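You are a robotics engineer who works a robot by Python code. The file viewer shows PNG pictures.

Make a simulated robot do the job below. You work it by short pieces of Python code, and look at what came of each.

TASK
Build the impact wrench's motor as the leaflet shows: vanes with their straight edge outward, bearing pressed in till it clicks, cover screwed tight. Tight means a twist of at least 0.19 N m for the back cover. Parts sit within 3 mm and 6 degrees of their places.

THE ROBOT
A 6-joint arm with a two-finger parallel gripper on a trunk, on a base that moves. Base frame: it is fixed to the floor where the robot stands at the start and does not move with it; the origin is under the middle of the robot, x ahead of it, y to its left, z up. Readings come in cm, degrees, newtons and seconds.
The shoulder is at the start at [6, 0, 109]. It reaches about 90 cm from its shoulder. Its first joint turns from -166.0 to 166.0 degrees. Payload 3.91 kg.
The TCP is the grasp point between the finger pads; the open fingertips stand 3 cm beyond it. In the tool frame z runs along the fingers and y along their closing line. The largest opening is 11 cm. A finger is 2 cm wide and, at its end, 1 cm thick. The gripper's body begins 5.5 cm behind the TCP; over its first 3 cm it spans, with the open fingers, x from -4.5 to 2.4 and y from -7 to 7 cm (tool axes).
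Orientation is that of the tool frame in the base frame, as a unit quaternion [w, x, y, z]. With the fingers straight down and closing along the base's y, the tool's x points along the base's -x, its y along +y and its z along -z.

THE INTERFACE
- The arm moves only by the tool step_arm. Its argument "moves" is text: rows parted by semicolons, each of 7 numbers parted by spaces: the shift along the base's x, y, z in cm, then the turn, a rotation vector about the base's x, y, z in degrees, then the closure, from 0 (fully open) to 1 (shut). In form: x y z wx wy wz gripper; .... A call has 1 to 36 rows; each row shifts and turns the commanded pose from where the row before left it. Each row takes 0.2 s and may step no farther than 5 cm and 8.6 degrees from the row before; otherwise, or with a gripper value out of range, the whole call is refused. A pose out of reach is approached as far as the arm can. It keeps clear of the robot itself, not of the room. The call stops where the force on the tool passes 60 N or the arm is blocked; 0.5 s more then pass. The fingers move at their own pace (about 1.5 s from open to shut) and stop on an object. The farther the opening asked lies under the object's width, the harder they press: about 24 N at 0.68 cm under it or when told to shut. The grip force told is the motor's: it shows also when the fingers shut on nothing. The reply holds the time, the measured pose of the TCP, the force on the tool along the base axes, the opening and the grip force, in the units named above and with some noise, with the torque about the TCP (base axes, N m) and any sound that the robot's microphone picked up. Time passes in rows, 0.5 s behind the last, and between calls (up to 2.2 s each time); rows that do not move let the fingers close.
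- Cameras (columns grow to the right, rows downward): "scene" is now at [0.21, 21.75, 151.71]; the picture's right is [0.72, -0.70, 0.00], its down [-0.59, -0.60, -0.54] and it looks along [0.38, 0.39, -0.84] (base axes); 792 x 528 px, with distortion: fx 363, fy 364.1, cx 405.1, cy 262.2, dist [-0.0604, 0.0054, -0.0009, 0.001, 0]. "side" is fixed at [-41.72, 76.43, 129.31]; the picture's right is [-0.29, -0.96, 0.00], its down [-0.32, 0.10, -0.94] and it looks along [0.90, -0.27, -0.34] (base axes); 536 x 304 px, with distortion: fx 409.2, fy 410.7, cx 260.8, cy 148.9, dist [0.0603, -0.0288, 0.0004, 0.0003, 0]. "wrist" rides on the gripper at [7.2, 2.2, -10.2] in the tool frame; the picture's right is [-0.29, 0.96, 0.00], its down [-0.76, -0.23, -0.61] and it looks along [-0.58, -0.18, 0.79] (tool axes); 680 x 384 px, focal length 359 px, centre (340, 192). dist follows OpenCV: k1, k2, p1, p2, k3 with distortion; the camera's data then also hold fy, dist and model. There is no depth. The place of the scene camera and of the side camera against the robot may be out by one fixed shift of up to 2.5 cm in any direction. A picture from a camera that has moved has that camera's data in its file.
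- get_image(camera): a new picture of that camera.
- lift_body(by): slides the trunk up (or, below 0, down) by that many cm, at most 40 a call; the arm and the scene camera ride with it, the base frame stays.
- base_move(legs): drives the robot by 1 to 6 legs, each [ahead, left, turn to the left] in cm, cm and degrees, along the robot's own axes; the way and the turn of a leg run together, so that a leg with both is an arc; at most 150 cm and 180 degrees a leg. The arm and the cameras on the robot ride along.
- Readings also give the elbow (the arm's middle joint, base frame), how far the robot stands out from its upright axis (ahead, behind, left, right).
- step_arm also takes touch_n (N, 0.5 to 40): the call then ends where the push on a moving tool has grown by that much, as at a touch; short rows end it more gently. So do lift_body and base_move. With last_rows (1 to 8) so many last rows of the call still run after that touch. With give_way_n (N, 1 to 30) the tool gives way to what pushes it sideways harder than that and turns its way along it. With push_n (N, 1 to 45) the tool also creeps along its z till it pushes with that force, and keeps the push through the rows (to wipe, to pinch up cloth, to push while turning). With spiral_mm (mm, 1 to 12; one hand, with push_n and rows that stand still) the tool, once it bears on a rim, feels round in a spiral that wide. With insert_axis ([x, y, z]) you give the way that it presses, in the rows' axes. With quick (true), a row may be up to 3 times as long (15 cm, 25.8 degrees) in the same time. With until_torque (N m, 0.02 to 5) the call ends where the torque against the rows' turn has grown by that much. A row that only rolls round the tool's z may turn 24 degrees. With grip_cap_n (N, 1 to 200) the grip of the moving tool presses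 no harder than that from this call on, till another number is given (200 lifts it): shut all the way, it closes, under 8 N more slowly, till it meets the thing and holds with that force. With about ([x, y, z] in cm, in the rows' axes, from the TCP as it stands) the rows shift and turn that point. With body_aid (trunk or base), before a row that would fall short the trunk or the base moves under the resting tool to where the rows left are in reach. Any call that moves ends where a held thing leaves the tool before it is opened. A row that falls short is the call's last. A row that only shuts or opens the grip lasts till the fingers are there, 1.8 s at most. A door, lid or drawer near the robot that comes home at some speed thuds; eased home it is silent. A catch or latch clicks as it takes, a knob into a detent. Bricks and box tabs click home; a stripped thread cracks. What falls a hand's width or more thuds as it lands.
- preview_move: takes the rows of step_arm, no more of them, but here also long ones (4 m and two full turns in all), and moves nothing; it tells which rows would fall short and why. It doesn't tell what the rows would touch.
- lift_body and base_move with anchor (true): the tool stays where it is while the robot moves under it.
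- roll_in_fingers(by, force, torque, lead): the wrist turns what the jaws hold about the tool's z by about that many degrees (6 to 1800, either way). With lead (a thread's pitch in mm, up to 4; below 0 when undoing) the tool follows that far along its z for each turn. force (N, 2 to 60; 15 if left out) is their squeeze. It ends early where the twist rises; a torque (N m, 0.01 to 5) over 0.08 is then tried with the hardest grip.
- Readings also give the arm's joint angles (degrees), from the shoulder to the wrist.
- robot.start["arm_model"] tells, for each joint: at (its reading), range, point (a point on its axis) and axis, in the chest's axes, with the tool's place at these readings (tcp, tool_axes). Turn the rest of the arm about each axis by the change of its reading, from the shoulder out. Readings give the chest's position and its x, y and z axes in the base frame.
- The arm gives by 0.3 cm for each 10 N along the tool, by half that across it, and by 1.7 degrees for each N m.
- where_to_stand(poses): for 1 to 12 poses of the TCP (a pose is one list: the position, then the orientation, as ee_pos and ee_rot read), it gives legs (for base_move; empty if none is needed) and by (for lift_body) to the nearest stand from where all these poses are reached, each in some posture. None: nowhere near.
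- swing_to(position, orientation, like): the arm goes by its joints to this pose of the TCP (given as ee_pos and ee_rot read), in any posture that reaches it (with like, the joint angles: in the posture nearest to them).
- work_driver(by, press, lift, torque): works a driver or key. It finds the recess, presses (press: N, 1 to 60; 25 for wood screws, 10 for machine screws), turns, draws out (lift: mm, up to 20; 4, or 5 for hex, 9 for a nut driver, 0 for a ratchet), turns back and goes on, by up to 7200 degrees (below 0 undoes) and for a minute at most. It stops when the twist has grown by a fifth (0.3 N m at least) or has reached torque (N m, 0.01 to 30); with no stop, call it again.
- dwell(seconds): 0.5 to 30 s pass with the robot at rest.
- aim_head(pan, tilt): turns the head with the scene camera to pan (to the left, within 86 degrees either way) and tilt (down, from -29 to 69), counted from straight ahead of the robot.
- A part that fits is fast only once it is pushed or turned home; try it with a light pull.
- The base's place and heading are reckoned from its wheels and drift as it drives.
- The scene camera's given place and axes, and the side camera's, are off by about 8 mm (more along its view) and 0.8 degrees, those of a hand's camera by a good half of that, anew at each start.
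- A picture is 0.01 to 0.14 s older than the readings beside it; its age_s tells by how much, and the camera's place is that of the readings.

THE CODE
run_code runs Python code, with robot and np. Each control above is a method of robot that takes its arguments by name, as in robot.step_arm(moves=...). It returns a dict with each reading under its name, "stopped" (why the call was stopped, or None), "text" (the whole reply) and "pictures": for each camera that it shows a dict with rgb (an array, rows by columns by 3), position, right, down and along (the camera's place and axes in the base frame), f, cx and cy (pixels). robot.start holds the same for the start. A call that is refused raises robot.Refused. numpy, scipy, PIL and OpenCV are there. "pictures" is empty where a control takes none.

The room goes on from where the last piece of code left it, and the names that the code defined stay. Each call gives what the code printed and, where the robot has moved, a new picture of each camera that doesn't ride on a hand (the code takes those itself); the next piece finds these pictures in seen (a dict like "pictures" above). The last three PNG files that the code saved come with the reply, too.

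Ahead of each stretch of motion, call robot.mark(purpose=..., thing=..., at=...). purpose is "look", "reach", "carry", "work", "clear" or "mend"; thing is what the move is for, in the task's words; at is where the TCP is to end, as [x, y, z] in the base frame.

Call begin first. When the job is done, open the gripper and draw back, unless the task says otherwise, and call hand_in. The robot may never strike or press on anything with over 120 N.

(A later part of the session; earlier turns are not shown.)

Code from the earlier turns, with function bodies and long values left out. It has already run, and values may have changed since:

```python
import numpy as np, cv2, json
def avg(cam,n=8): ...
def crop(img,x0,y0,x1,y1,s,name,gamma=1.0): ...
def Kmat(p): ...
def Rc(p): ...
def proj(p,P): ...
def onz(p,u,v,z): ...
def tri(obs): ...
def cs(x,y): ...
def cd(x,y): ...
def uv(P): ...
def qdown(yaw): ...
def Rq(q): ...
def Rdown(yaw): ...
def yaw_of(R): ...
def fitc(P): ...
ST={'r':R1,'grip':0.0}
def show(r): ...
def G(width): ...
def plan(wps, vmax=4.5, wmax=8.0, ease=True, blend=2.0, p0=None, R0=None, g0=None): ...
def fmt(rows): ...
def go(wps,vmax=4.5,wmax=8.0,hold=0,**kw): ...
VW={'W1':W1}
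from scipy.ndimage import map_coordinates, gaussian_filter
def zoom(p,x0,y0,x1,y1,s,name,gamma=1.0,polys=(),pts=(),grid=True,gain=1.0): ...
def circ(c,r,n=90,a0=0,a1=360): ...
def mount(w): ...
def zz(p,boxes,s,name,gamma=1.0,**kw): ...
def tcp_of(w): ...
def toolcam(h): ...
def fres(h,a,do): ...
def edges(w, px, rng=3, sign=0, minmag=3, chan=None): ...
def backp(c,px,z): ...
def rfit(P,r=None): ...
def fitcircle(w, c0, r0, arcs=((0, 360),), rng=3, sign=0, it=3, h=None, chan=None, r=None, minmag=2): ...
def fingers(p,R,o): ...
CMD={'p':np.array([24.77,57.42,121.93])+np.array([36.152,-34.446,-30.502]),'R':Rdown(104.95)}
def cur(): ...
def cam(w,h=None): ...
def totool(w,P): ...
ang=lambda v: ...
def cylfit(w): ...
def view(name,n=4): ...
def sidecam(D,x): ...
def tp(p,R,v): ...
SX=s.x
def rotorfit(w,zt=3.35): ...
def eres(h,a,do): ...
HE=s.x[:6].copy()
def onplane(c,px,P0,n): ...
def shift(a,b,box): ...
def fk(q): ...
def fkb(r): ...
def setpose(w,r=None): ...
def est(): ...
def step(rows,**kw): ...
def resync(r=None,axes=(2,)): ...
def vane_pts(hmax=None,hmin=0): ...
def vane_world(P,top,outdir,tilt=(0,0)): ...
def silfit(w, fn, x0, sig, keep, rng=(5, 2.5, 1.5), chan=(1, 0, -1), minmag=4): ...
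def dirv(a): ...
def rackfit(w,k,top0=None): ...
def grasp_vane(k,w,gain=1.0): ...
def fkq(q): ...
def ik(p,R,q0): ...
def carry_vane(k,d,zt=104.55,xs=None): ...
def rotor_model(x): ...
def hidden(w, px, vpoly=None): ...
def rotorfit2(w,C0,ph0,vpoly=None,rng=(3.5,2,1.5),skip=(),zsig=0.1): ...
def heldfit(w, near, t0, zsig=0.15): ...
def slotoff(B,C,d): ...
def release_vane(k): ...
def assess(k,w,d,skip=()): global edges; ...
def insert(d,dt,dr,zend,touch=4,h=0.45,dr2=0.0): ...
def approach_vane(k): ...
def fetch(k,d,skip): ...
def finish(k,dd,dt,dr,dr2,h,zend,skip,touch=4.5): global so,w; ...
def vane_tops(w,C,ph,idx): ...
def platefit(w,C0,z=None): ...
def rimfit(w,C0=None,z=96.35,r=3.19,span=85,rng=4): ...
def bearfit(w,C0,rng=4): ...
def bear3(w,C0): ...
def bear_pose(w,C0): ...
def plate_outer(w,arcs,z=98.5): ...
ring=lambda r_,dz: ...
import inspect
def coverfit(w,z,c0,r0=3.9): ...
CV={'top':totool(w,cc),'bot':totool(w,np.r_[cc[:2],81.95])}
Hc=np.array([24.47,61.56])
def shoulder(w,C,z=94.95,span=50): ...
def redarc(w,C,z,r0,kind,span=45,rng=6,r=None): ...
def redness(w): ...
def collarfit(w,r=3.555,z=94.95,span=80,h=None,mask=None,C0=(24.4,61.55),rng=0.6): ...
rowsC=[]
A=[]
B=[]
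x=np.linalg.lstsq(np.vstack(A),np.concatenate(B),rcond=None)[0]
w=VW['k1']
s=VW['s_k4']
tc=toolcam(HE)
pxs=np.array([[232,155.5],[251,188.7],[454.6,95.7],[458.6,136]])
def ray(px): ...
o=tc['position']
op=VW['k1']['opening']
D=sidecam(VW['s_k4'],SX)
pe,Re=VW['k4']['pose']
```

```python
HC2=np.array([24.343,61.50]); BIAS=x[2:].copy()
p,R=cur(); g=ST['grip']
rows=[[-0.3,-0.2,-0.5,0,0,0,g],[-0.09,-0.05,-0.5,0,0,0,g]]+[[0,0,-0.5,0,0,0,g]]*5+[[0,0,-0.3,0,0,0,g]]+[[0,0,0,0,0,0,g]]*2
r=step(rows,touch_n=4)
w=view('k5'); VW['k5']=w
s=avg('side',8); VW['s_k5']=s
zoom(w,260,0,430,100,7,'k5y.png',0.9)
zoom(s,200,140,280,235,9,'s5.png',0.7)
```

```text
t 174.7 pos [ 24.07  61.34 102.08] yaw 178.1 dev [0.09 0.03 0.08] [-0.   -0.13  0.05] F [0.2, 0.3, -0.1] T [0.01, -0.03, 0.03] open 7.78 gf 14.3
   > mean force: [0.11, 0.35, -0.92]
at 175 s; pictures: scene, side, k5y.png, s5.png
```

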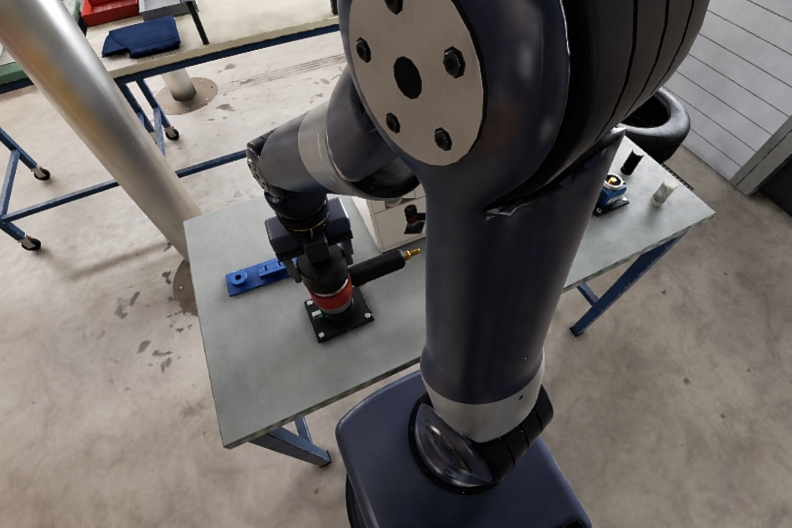

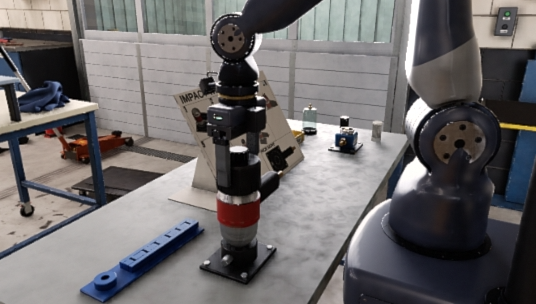

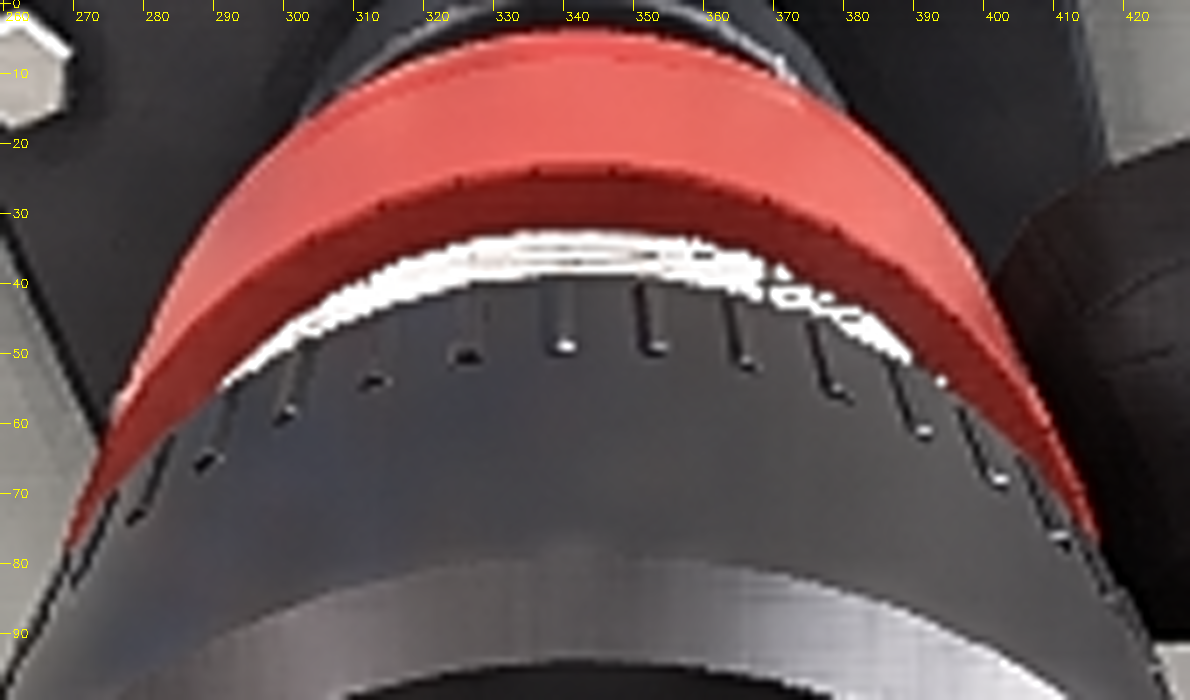

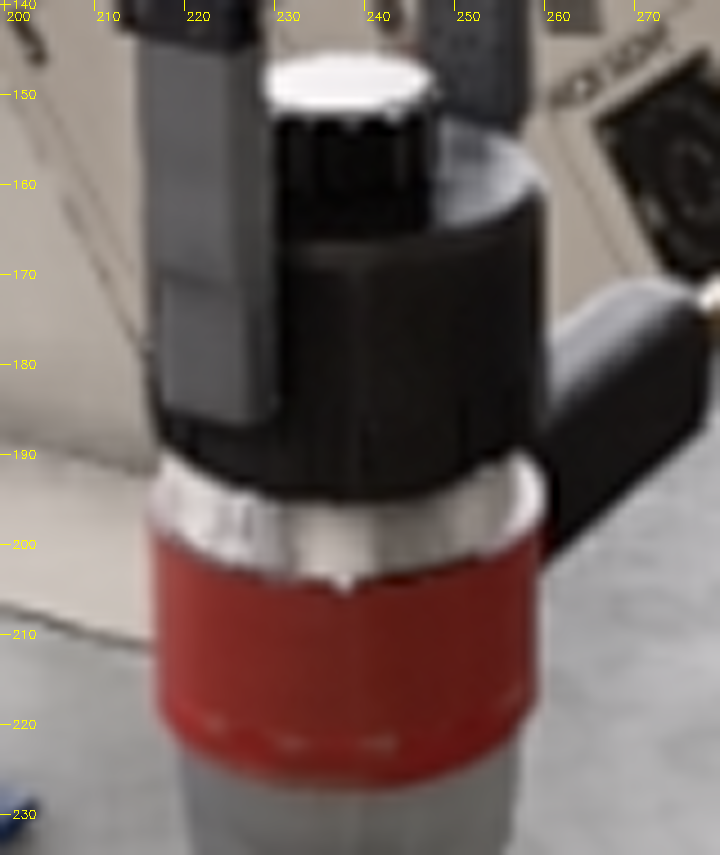

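```python
w=VW['k5']; pe,Re=w['pose']
C,sc=collarfit(w,span=40,C0=(24.2,61.4)); M=Re.as_matrix()[:2,:2]
print('collar',C,sc,'bias corrected',C-M@BIAS,'est TCP',pe.round(3),'offset',(C-M@BIAS-pe[:2]).round(3))
# outer red edge radius from k4 (known centre), then fit in k5
C4,_=collarfit(VW['k4'],span=45,C0=(24.2,61.4))
P,E=redarc(VW['k4'],C4,94.95,3.95,'outer',span=50,rng=3); d=np.linalg.norm(P[:,:2]-C4,axis=1); print('k4',C4,'outer r',np.median(d),np.percentile(d,[20,80]),rfit(P,np.median(d)))
P5,E5=redarc(w,C,94.95,np.median(d),'outer',span=50,rng=3); print(rfit(P5,np.median(d)),rfit(P5))
def hedge(s,rows,x0,x1,sign,chan=None):
    g=s['f32'].mean(2) if chan is None else s['f32']@np.array(chan,np.float32); out=[]
    for y in rows:
        xs=np.arange(x0,x1,0.05); v=map_coordinates(g,[np.full(len(xs),y),xs],order=3); d=np.gradient(v)*sign; out.append(xs[np.argmax(d)])
    return np.round(out,2)
s=VW['s_k5']
print('cover L',hedge(s,range(178,188),212,220,-1),'R',hedge(s,range(165,178),256,264,1))
print('red L',hedge(s,range(203,218,2),213,221,1,[1,-1,0]),'R',hedge(s,range(205,218,2),255,263,-1,[1,-1,0]))
print('red L lum',hedge(s,range(203,218,2),213,221,-1),'R',hedge(s,range(207,218,2),255,263,1))
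D=sidecam(s,SX)
for nm,cz,r_ in (('cover bottom',tp(pe,Re,CV['bot']),3.9),('collar top',np.r_[HC2,96.35],3.5),('red top',np.r_[HC2,94.95],3.95)):
    q=proj(D,circ(cz,r_,360)); print(nm,'lowest row %.2f'%q[:,1].max(),'x %.2f..%.2f'%(q[:,0].min(),q[:,0].max()))
```

```text
collar [24.16 61.39] 0.68536127 bias corrected [24.301 61.472] est TCP [ 24.066  61.338 102.08 ] offset [0.234 0.135]
k4 [24.19 61.42] outer r 3.904008377203068 [3.889 3.92 ] (array([24.176, 61.45 ]), np.float64(3.904008377203068), np.float64(0.006864642716839731))
(array([24.177, 61.43 ]), np.float64(3.904008377203068), np.float64(0.007122186570750255)) (array([24.157, 61.42 ]), np.float64(3.9238616194906384), np.float64(0.006908416794631389))
cover L [214.45 214.9  215.4  215.45 215.5  215.6  215.7  215.8  216.   216.4 ] R [260.35 260.35 260.35 260.35 260.35 260.35 260.35 260.35 260.35 260.35 260.4  260.4  260.4 ]
red L [216.45 216.45 216.6  216.65 216.6  216.65 216.7  216.85] R [259.2  259.1  259.   259.1  259.2  259.25 259.2 ]
red L lum [216.45 216.5  216.55 216.55 216.75 216.65 216.75 216.75] R [259.4  259.4  259.4  259.4  259.4  259.35]
cover bottom lowest row 194.49 x 216.33..260.51
collar top lowest row 197.60 x 217.92..257.31
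red top lowest row 206.25 x 215.68..259.86
at 175 s; pictures: none, as the robot has not moved
```

```python
g=ST['grip']
r=step([[0.17,0.08,-0.1,0,0,0,g],[0,0,0,0,0,0,g],[0,0,0,0,0,0,g]],touch_n=4)
def align(name):
    w=view(name); VW[name]=w; pe,Re=w['pose']; M=Re.as_matrix()[:2,:2]
    C,sc=collarfit(w,span=38,C0=(24.2,61.4))
    P5,E5=redarc(w,C,94.95,3.904,'outer',span=50,rng=3); C2=rfit(P5,3.904)[0]
    off=(C+C2)/2-M@BIAS-pe[:2]
    print('collar',C,round(sc,2),'outer',C2.round(3),'housing - TCP',off.round(3),'housing - cover',(off-M@CV['bot'][:2]).round(3))
    s=avg('side',8); VW['s_'+name]=s
    return w,s
w,s=align('k6')
print('cover L',hedge(s,range(181,188),212,220,-1),'R',hedge(s,range(166,178,2),256,264,1))
zoom(w,260,0,430,100,7,'k6y.png',0.9)
zoom(s,200,140,280,235,9,'s6.png',0.7)
```

```text
t 175.5 pos [ 24.31  61.41 101.98] yaw 178.0 dev [0.16 0.02 0.08] [-0.   -0.09  0.01] F [0.8, 0.4, -1.0] T [0.0, 0.02, 0.01] open 7.78 gf 14.9
   > mean force: [0.03, 0.28, -1.14]
collar [24.23 61.44] 0.62 outer [24.237 61.475] housing - TCP [0.063 0.134] housing - cover [0.033 0.083]
cover L [215.25 215.3  215.4  215.5  215.65 215.8  216.  ] R [259.45 259.5  259.5  259.5  259.5  259.55]
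at 176 s; pictures: scene, side, k6y.png, s6.png
```

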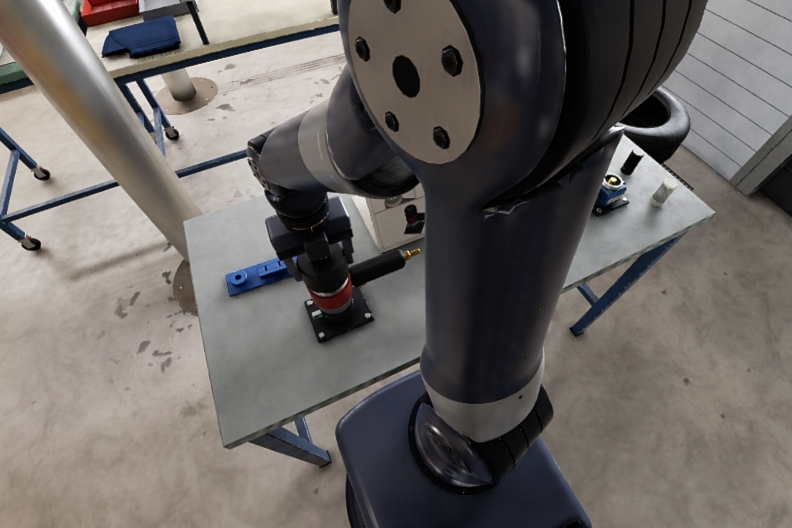

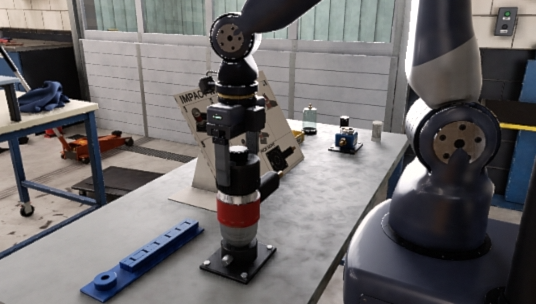

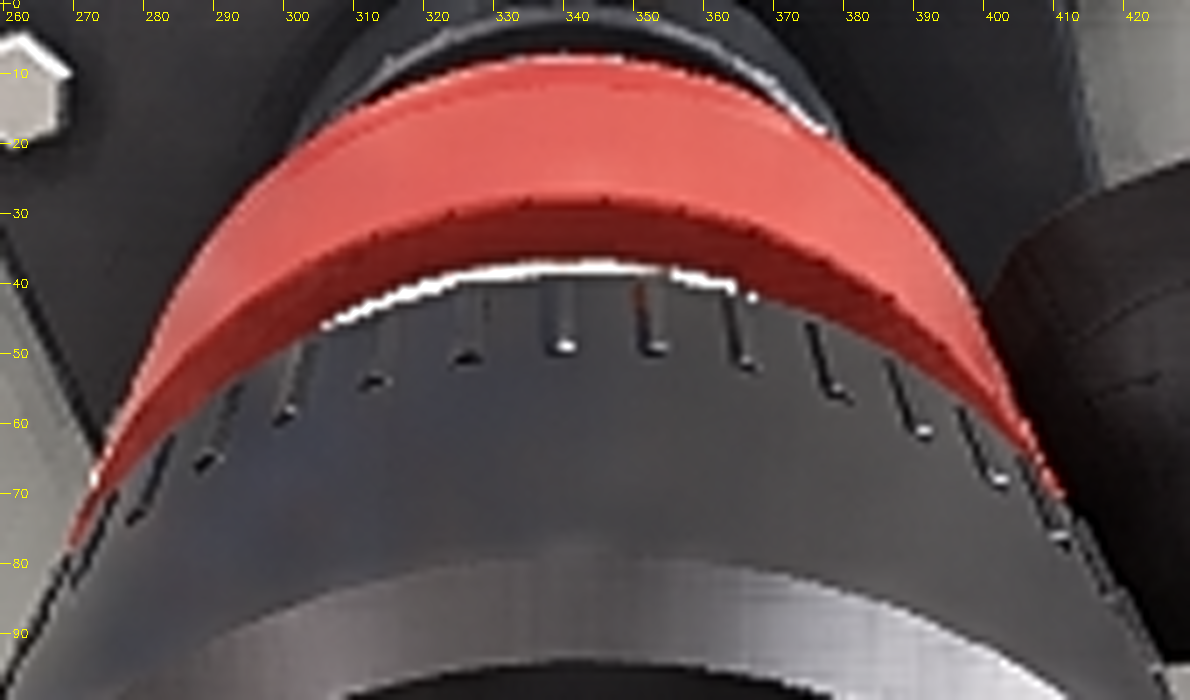

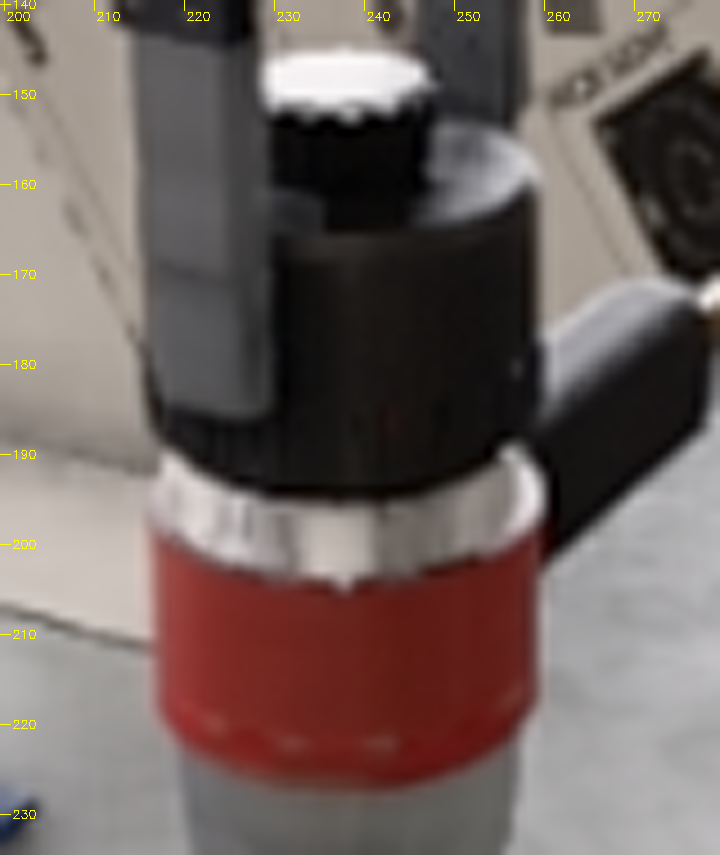

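```python
g=ST['grip']
rows=[[0.0,0.04,-0.15,0,0,0,g]]+[[0,0,-0.15,0,0,0,g]]*12
r=step(rows,touch_n=4)
print(r['stopped'])
if r['stopped']: resync()
w=view('k7'); VW['k7']=w
s=avg('side',8); VW['s_k7']=s
zoom(w,260,0,430,100,7,'k7y.png',0.9)
zoom(s,200,140,280,235,9,'s7.png',0.7)
```

```text
t 177.9 pos [ 24.32  61.48 100.74] yaw 178.1 dev [0.17 0.05 0.79] [0.12 0.37 0.09] F [-2.6, 0.6, -0.1] T [0.03, 0.12, -0.02] open 7.78 gf 14.3
   > stopped in row 9: the force on the tool changed by as much as was asked; the commanded pose now lies on the row's line, as far along as the tool got
stopped in row 9: the force on the tool changed by as much as was asked; the commanded pose now lies on the row's line, as far along as the tool got
at 178 s; pictures: scene, side, k7y.png, s7.png
```

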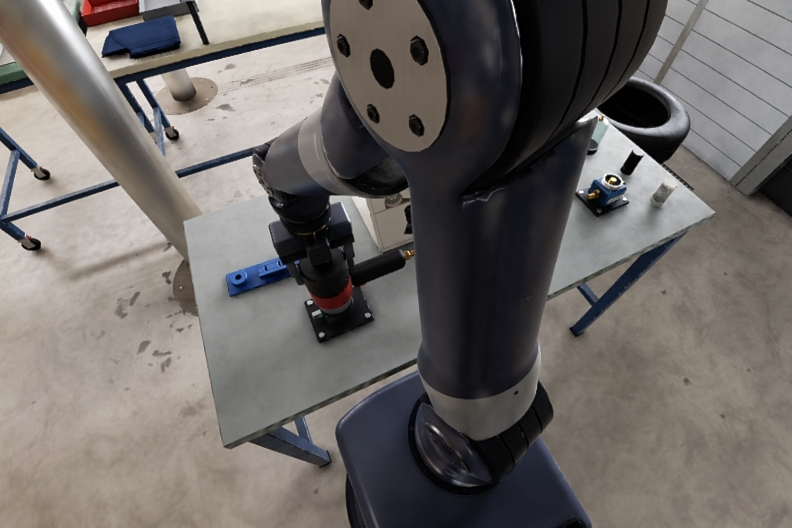

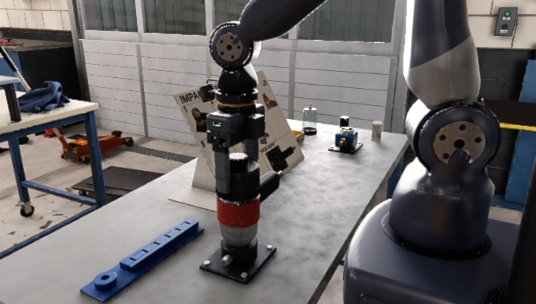

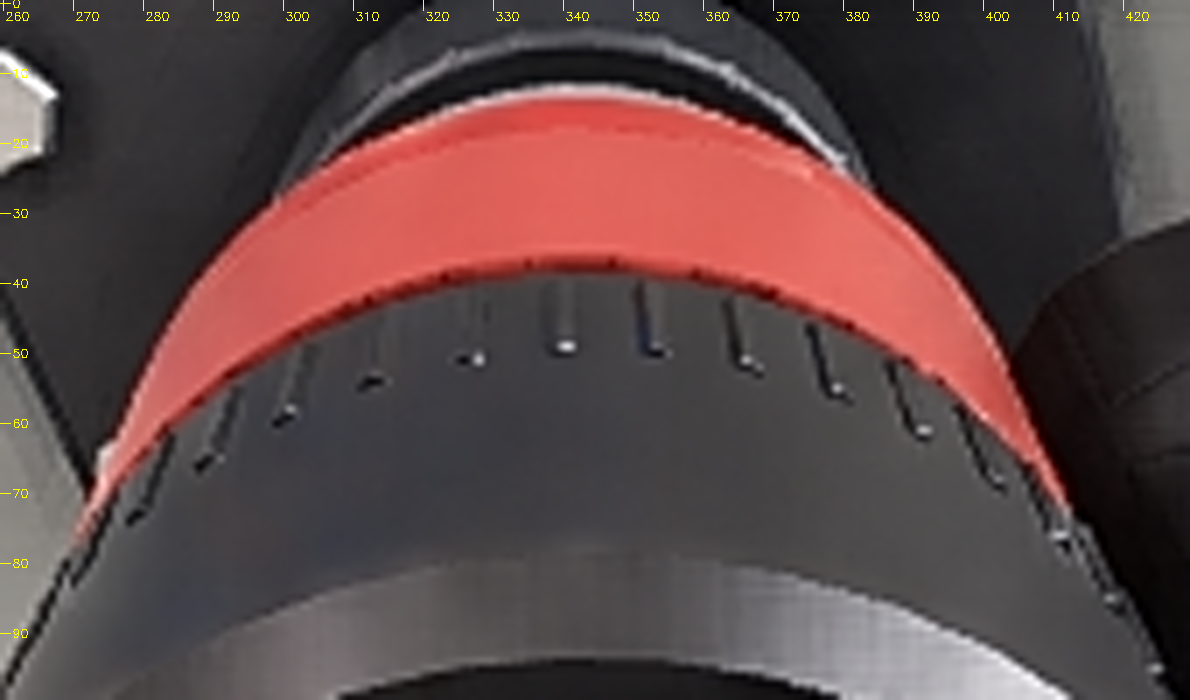

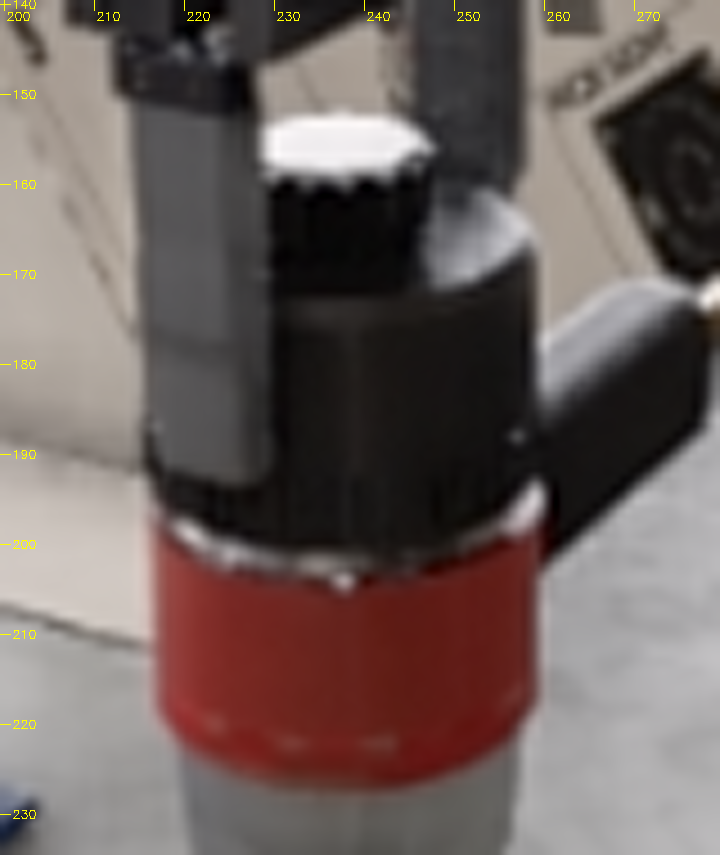

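```python
robot.mark(purpose='work',thing='cover',at=[24.34,61.5,100.4])
g=ST['grip']
rows=[[0,0,0,0,0,-4,g]]+[[0,0,0,0,0,-8,g]]*12
r=step(rows,push_n=5,until_torque=0.15)
print(r['stopped']); resync()
w=view('k8'); VW['k8']=w
s=avg('side',8); VW['s_k8']=s
zoom(w,200,0,500,280,4,'k8y.png',0.8)
zoom(s,200,140,280,235,9,'s8.png',0.7)
```

```text
t 180.9 pos [ 24.31  61.56 100.53] yaw 78.1 dev [ 0.16  0.13 -0.2 ] [0.22 0.23 0.13] F [-5.8, 4.9, 2.9] T [-0.04, 0.0, 0.04] open 7.78 gf 14.5
None
at 181 s; pictures: scene, side, k8y.png, s8.png
```

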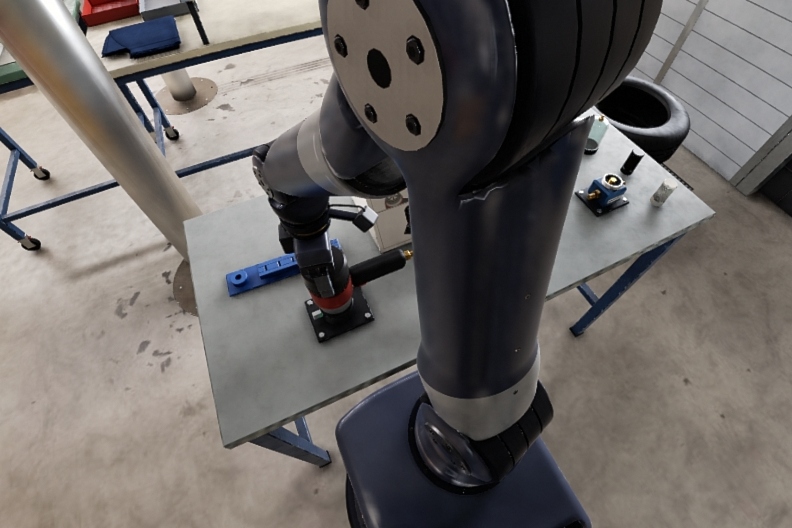

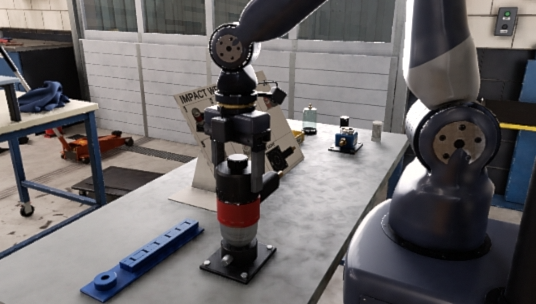

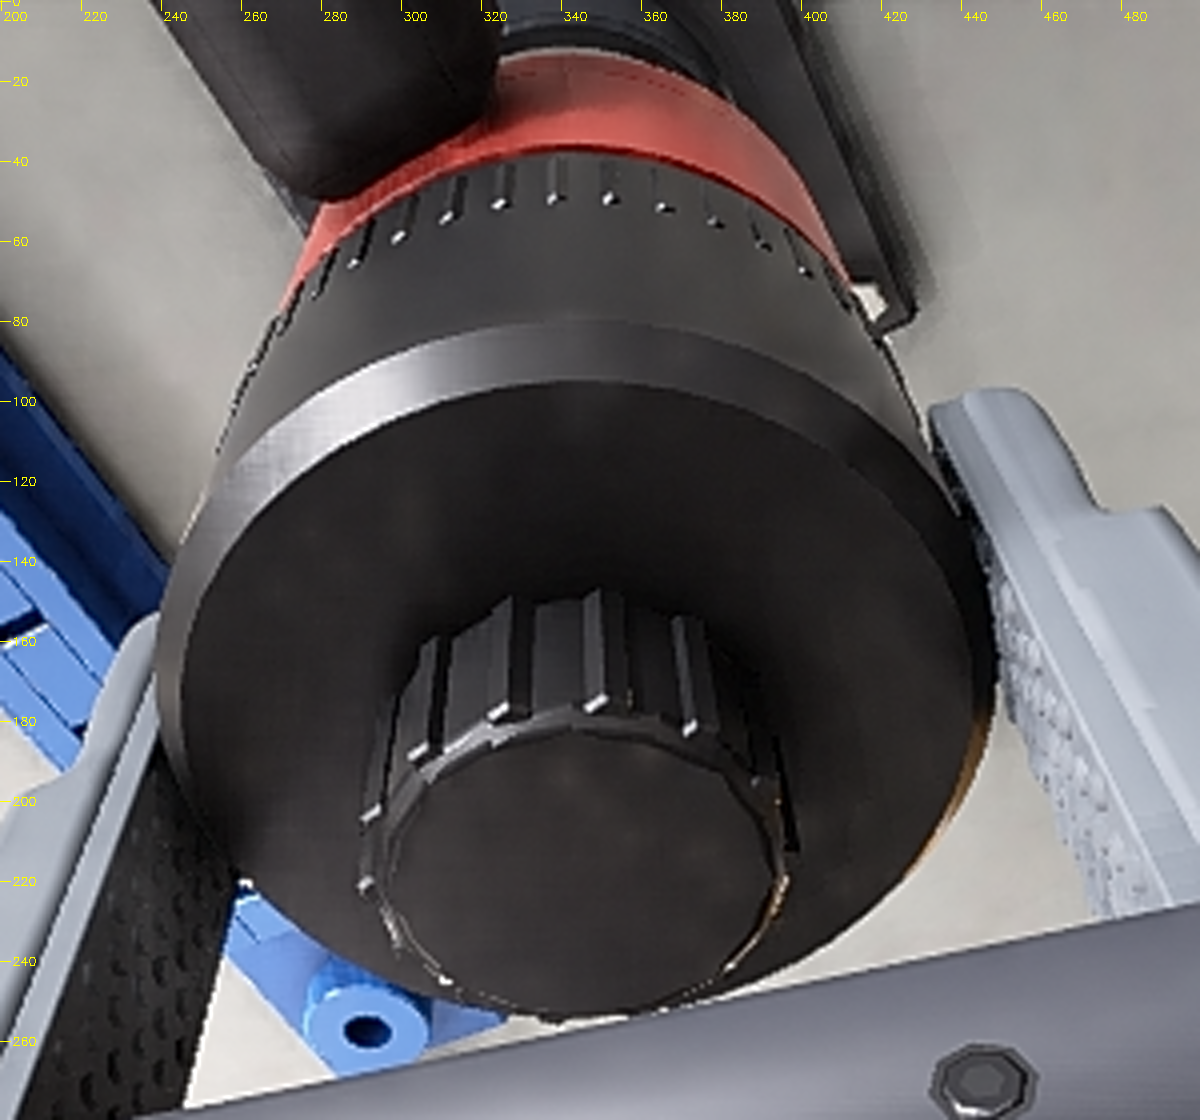

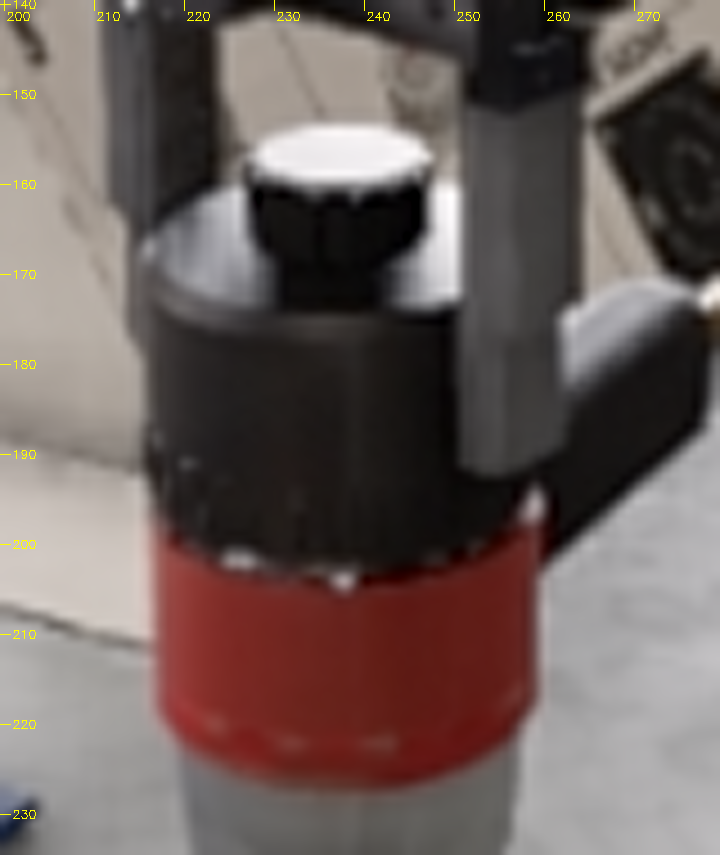

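```python
g=ST['grip']
rows=[[-0.04,0.06,0,0,0,-6,g]]+[[0,0,0,0,0,-8,g]]*27
r=step(rows,push_n=5,until_torque=0.14)
print(r['stopped']); resync()
if r['stopped']: CMD['R']=Rdown(yaw_of(est()[1]))
w=view('k9'); VW['k9']=w
s=avg('side',8); VW['s_k9']=s
zoom(w,200,0,500,280,4,'k9y.png',0.8)
zoom(s,200,140,280,235,9,'s9.png',0.7)
print(r['text'])
```

```text
t 186.9 pos [ 24.37  61.44 100.43] yaw -143.6 dev [ 0.26 -0.05 -0.11] [-0.3  -0.07  0.41] F [-3.8, -0.3, 3.3] T [0.01, -0.01, 0.07] open 7.78 gf 14.0
None
time: 186.9
ee_pos: [24.44, 61.49, 100.36]
ee_rot: [0.003, 0.758, 0.652, -0.001]
contact_force: [-3.8, -0.3, 3.3]
wrist_torque: [0.01, -0.01, 0.07]
opening: 7.78
gripper_force: 14.0
joint angles: [-17.5, 18.8, 0.0, 110.1, -0.2, 51.3, 161.3]
elbow: [13.04, 39.91, 144.25]
joints allow a turn about the tool's z of: [10.0, -330.0]
trunk travel left (down, up): [-53.0, 6.0]
robot x, y, heading: [4.93, 27.81, 45.0]
stands out: [47.1, 29.6, 29.6, 29.6]
chest position: [4.85, 27.88, 109.04]
chest axes: [[0.7066, 0.7076, 0.0], [-0.7076, 0.7066, -0.0009], [-0.0006, 0.0006, 1.0]]
head pan, tilt: [-24.9, 57.0]
at 187 s; pictures: scene, side, k9y.png, s9.png
```

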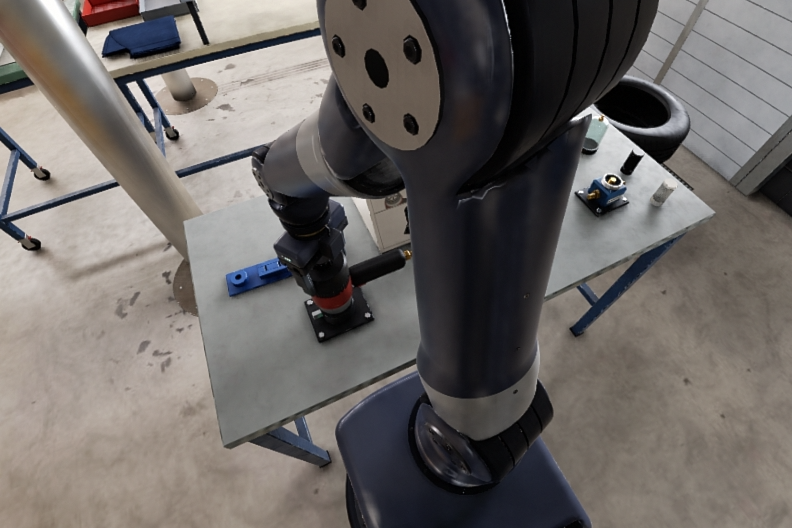

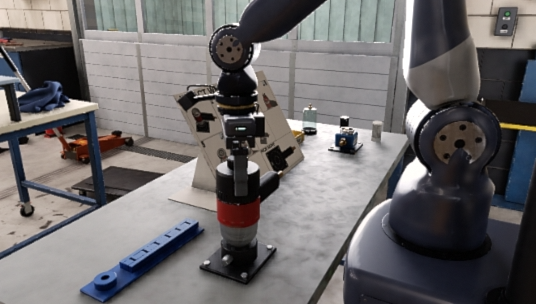

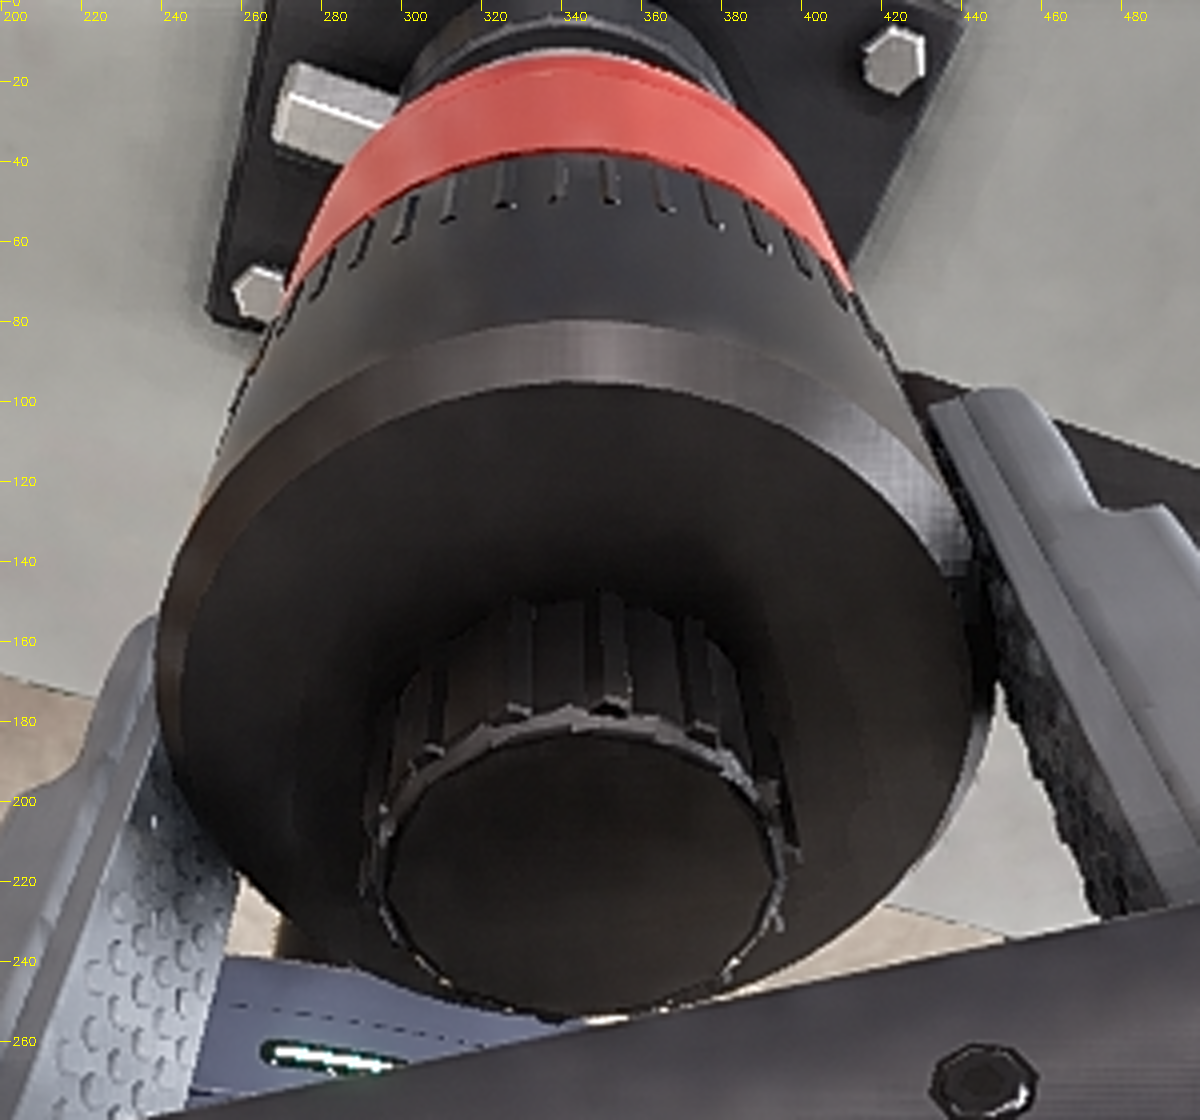

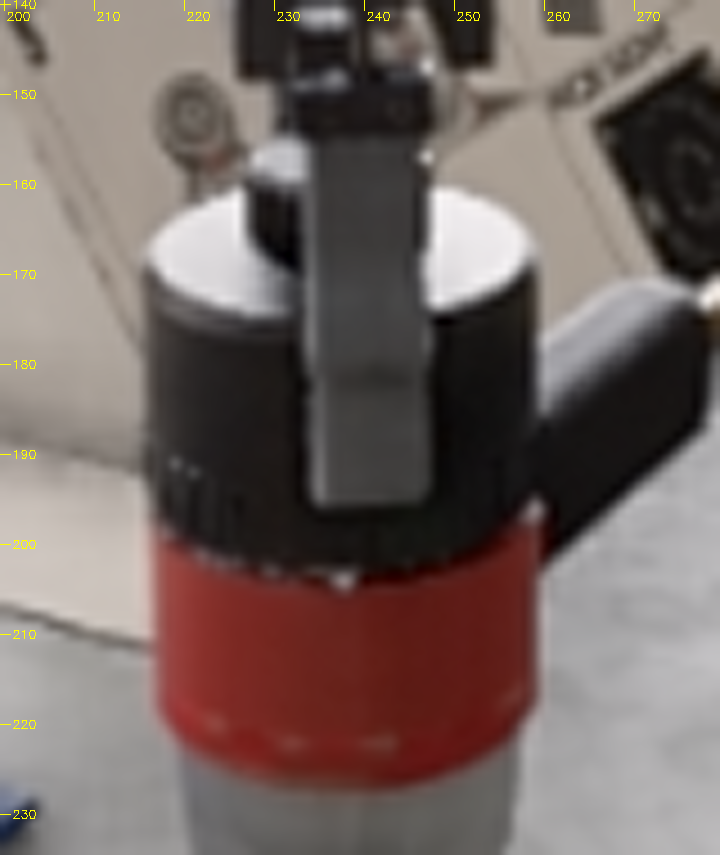

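```python
go_=G(8.9); gs=G(6.8)
rows=[[0,0,0,0,0,0,go_],[-0.05,0,0,0,0,8,go_]]+[[0,0,0,0,0,24,go_]]*9+[[0,0,0,0,0,10,go_],[0,0,0,0,0,0,gs]]
r=step(rows)
w=view('k10'); VW['k10']=w
s=avg('side',8); VW['s_k10']=s
zoom(w,200,0,500,280,4,'k10y.png',0.8)
zoom(s,200,140,280,235,9,'s10.png',0.7)
pe,Re=w['pose']; top=tp(pe,Re,CV['top']); cc,rr,e,E=coverfit(w,top[2],top); print(totool(w,cc).round(3),rr)
```

```text
t 191.7 pos [ 24.36  61.44 100.28] yaw 90.3 dev [ 0.3  -0.05 -0.15] [0.01 0.27 0.26] F [1.7, 1.2, 0.8] T [0.0, 0.0, -0.03] open 7.84 gf 14.2
[-0.256 -0.048  0.242] 3.97031962103441
at 192 s; pictures: scene, side, k10y.png, s10.png
```

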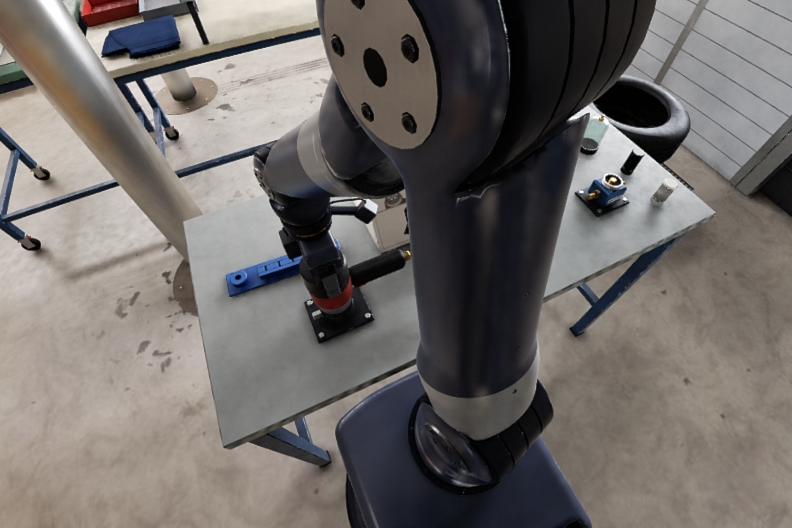

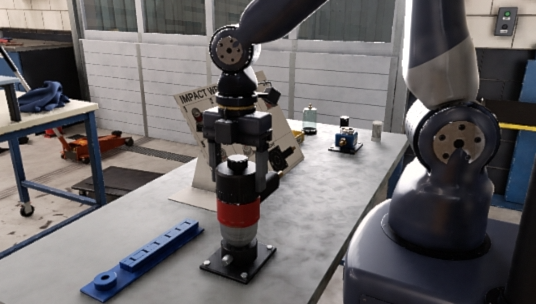

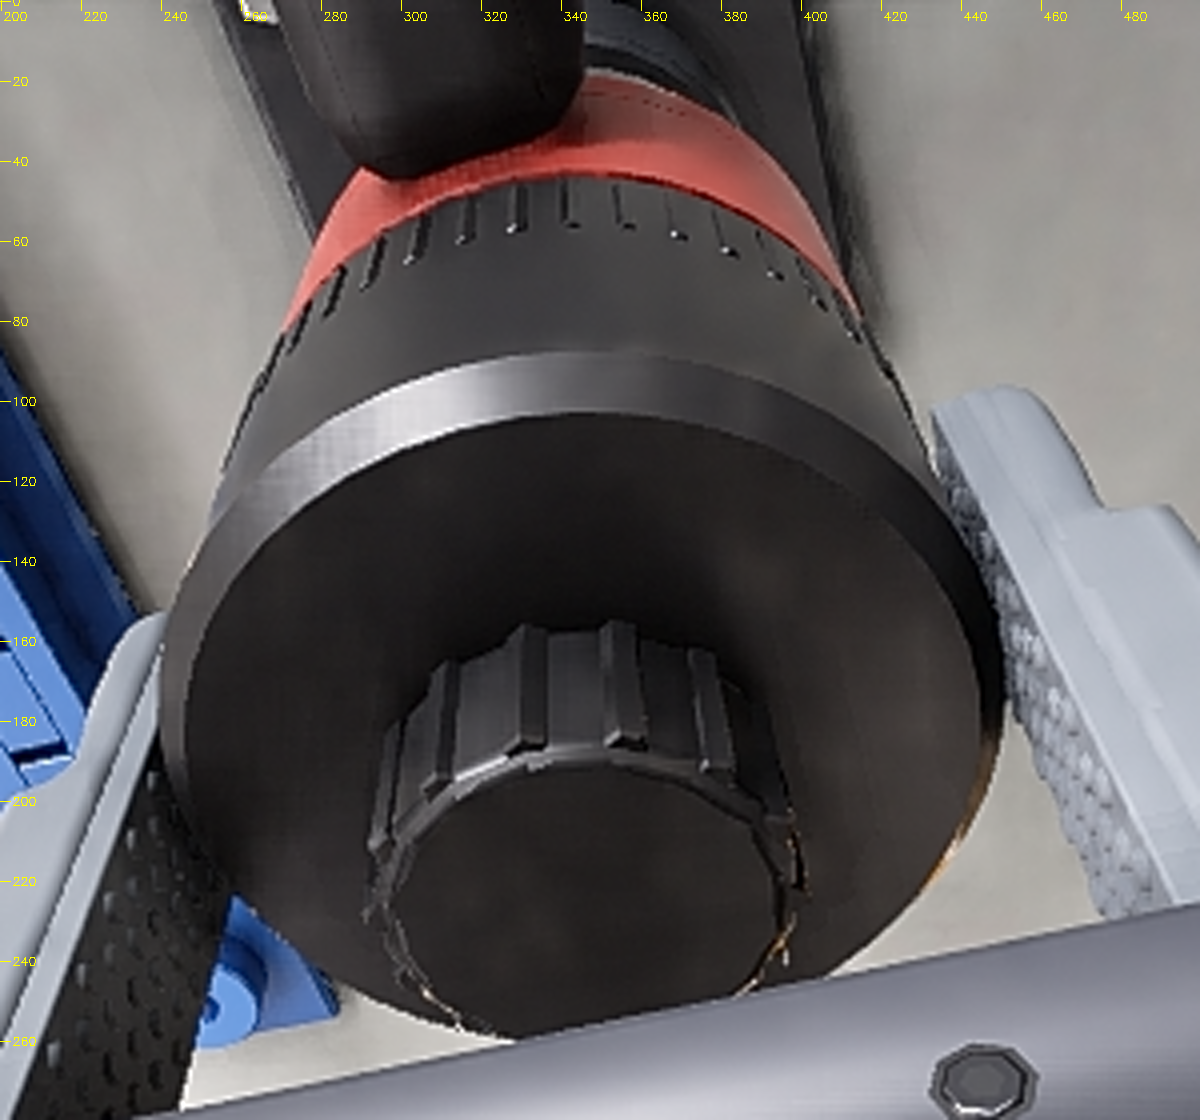

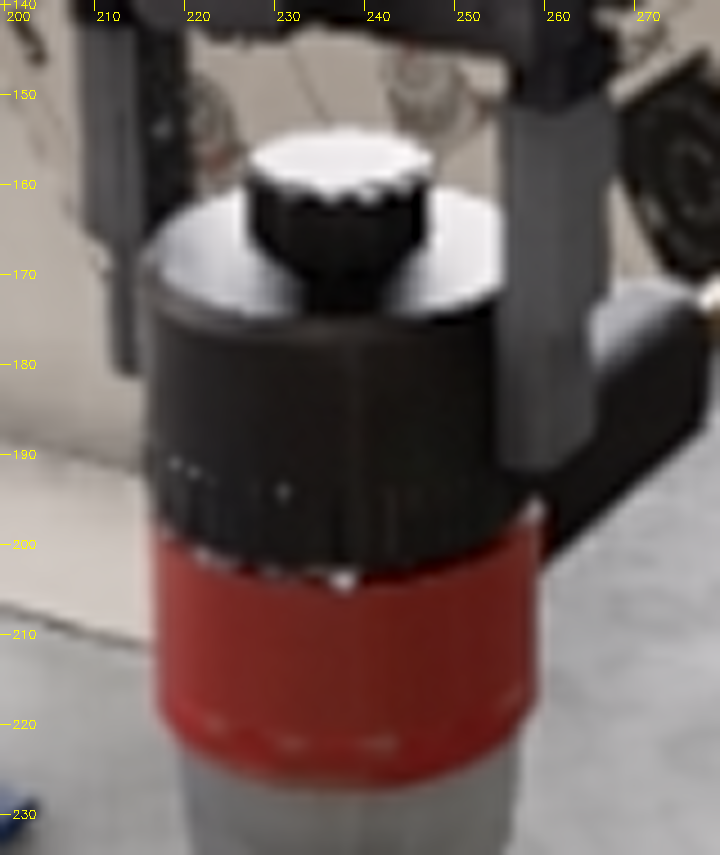

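```python
resync()
g=ST['grip']
rows=[[0,0,0,0,0,-3,g]]+[[0,0,0,0,0,-6.5,g]]*35
r=step(rows,push_n=3,until_torque=0.2,about=[-0.1,0.1,0],grip_cap_n=10)
print(r['stopped']); resync(axes=(2,))
if r['stopped']: CMD['R']=Rdown(yaw_of(est()[1]))
w=view('k11'); VW['k11']=w
s=avg('side',8); VW['s_k11']=s
zoom(w,200,0,500,280,4,'k11y.png',0.8)
zoom(s,200,140,280,235,9,'s11.png',0.7)
print(r['text'])
```

```text
t 199.3 pos [ 24.29  61.57 100.15] yaw -140.3 dev [ 0.23  0.08 -0.12] [-0.33 -0.17  0.22] F [3.5, 0.0, 4.6] T [-0.01, 0.0, 0.03] open 7.85 gf 9.5
None
time: 199.3
ee_pos: [24.26, 61.57, 100.14]
ee_rot: [0.003, 0.739, 0.674, -0.001]
contact_force: [3.5, 0.0, 4.6]
wrist_torque: [-0.01, 0.0, 0.03]
opening: 7.85
gripper_force: 9.5
joint angles: [-17.8, 19.4, 0.0, 110.1, -0.4, 50.7, 158.4]
elbow: [13.43, 40.19, 144.43]
joints allow a turn about the tool's z of: [10.0, -330.0]
trunk travel left (down, up): [-53.0, 6.0]
robot x, y, heading: [4.94, 27.81, 45.0]
stands out: [47.1, 29.6, 29.6, 29.6]
chest position: [4.78, 27.99, 108.91]
chest axes: [[0.7067, 0.7075, -0.0004], [-0.7075, 0.7067, -0.0003], [0.0001, 0.0005, 1.0]]
head pan, tilt: [-24.9, 57.0]
at 199 s; pictures: scene, side, k11y.png, s11.png
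```

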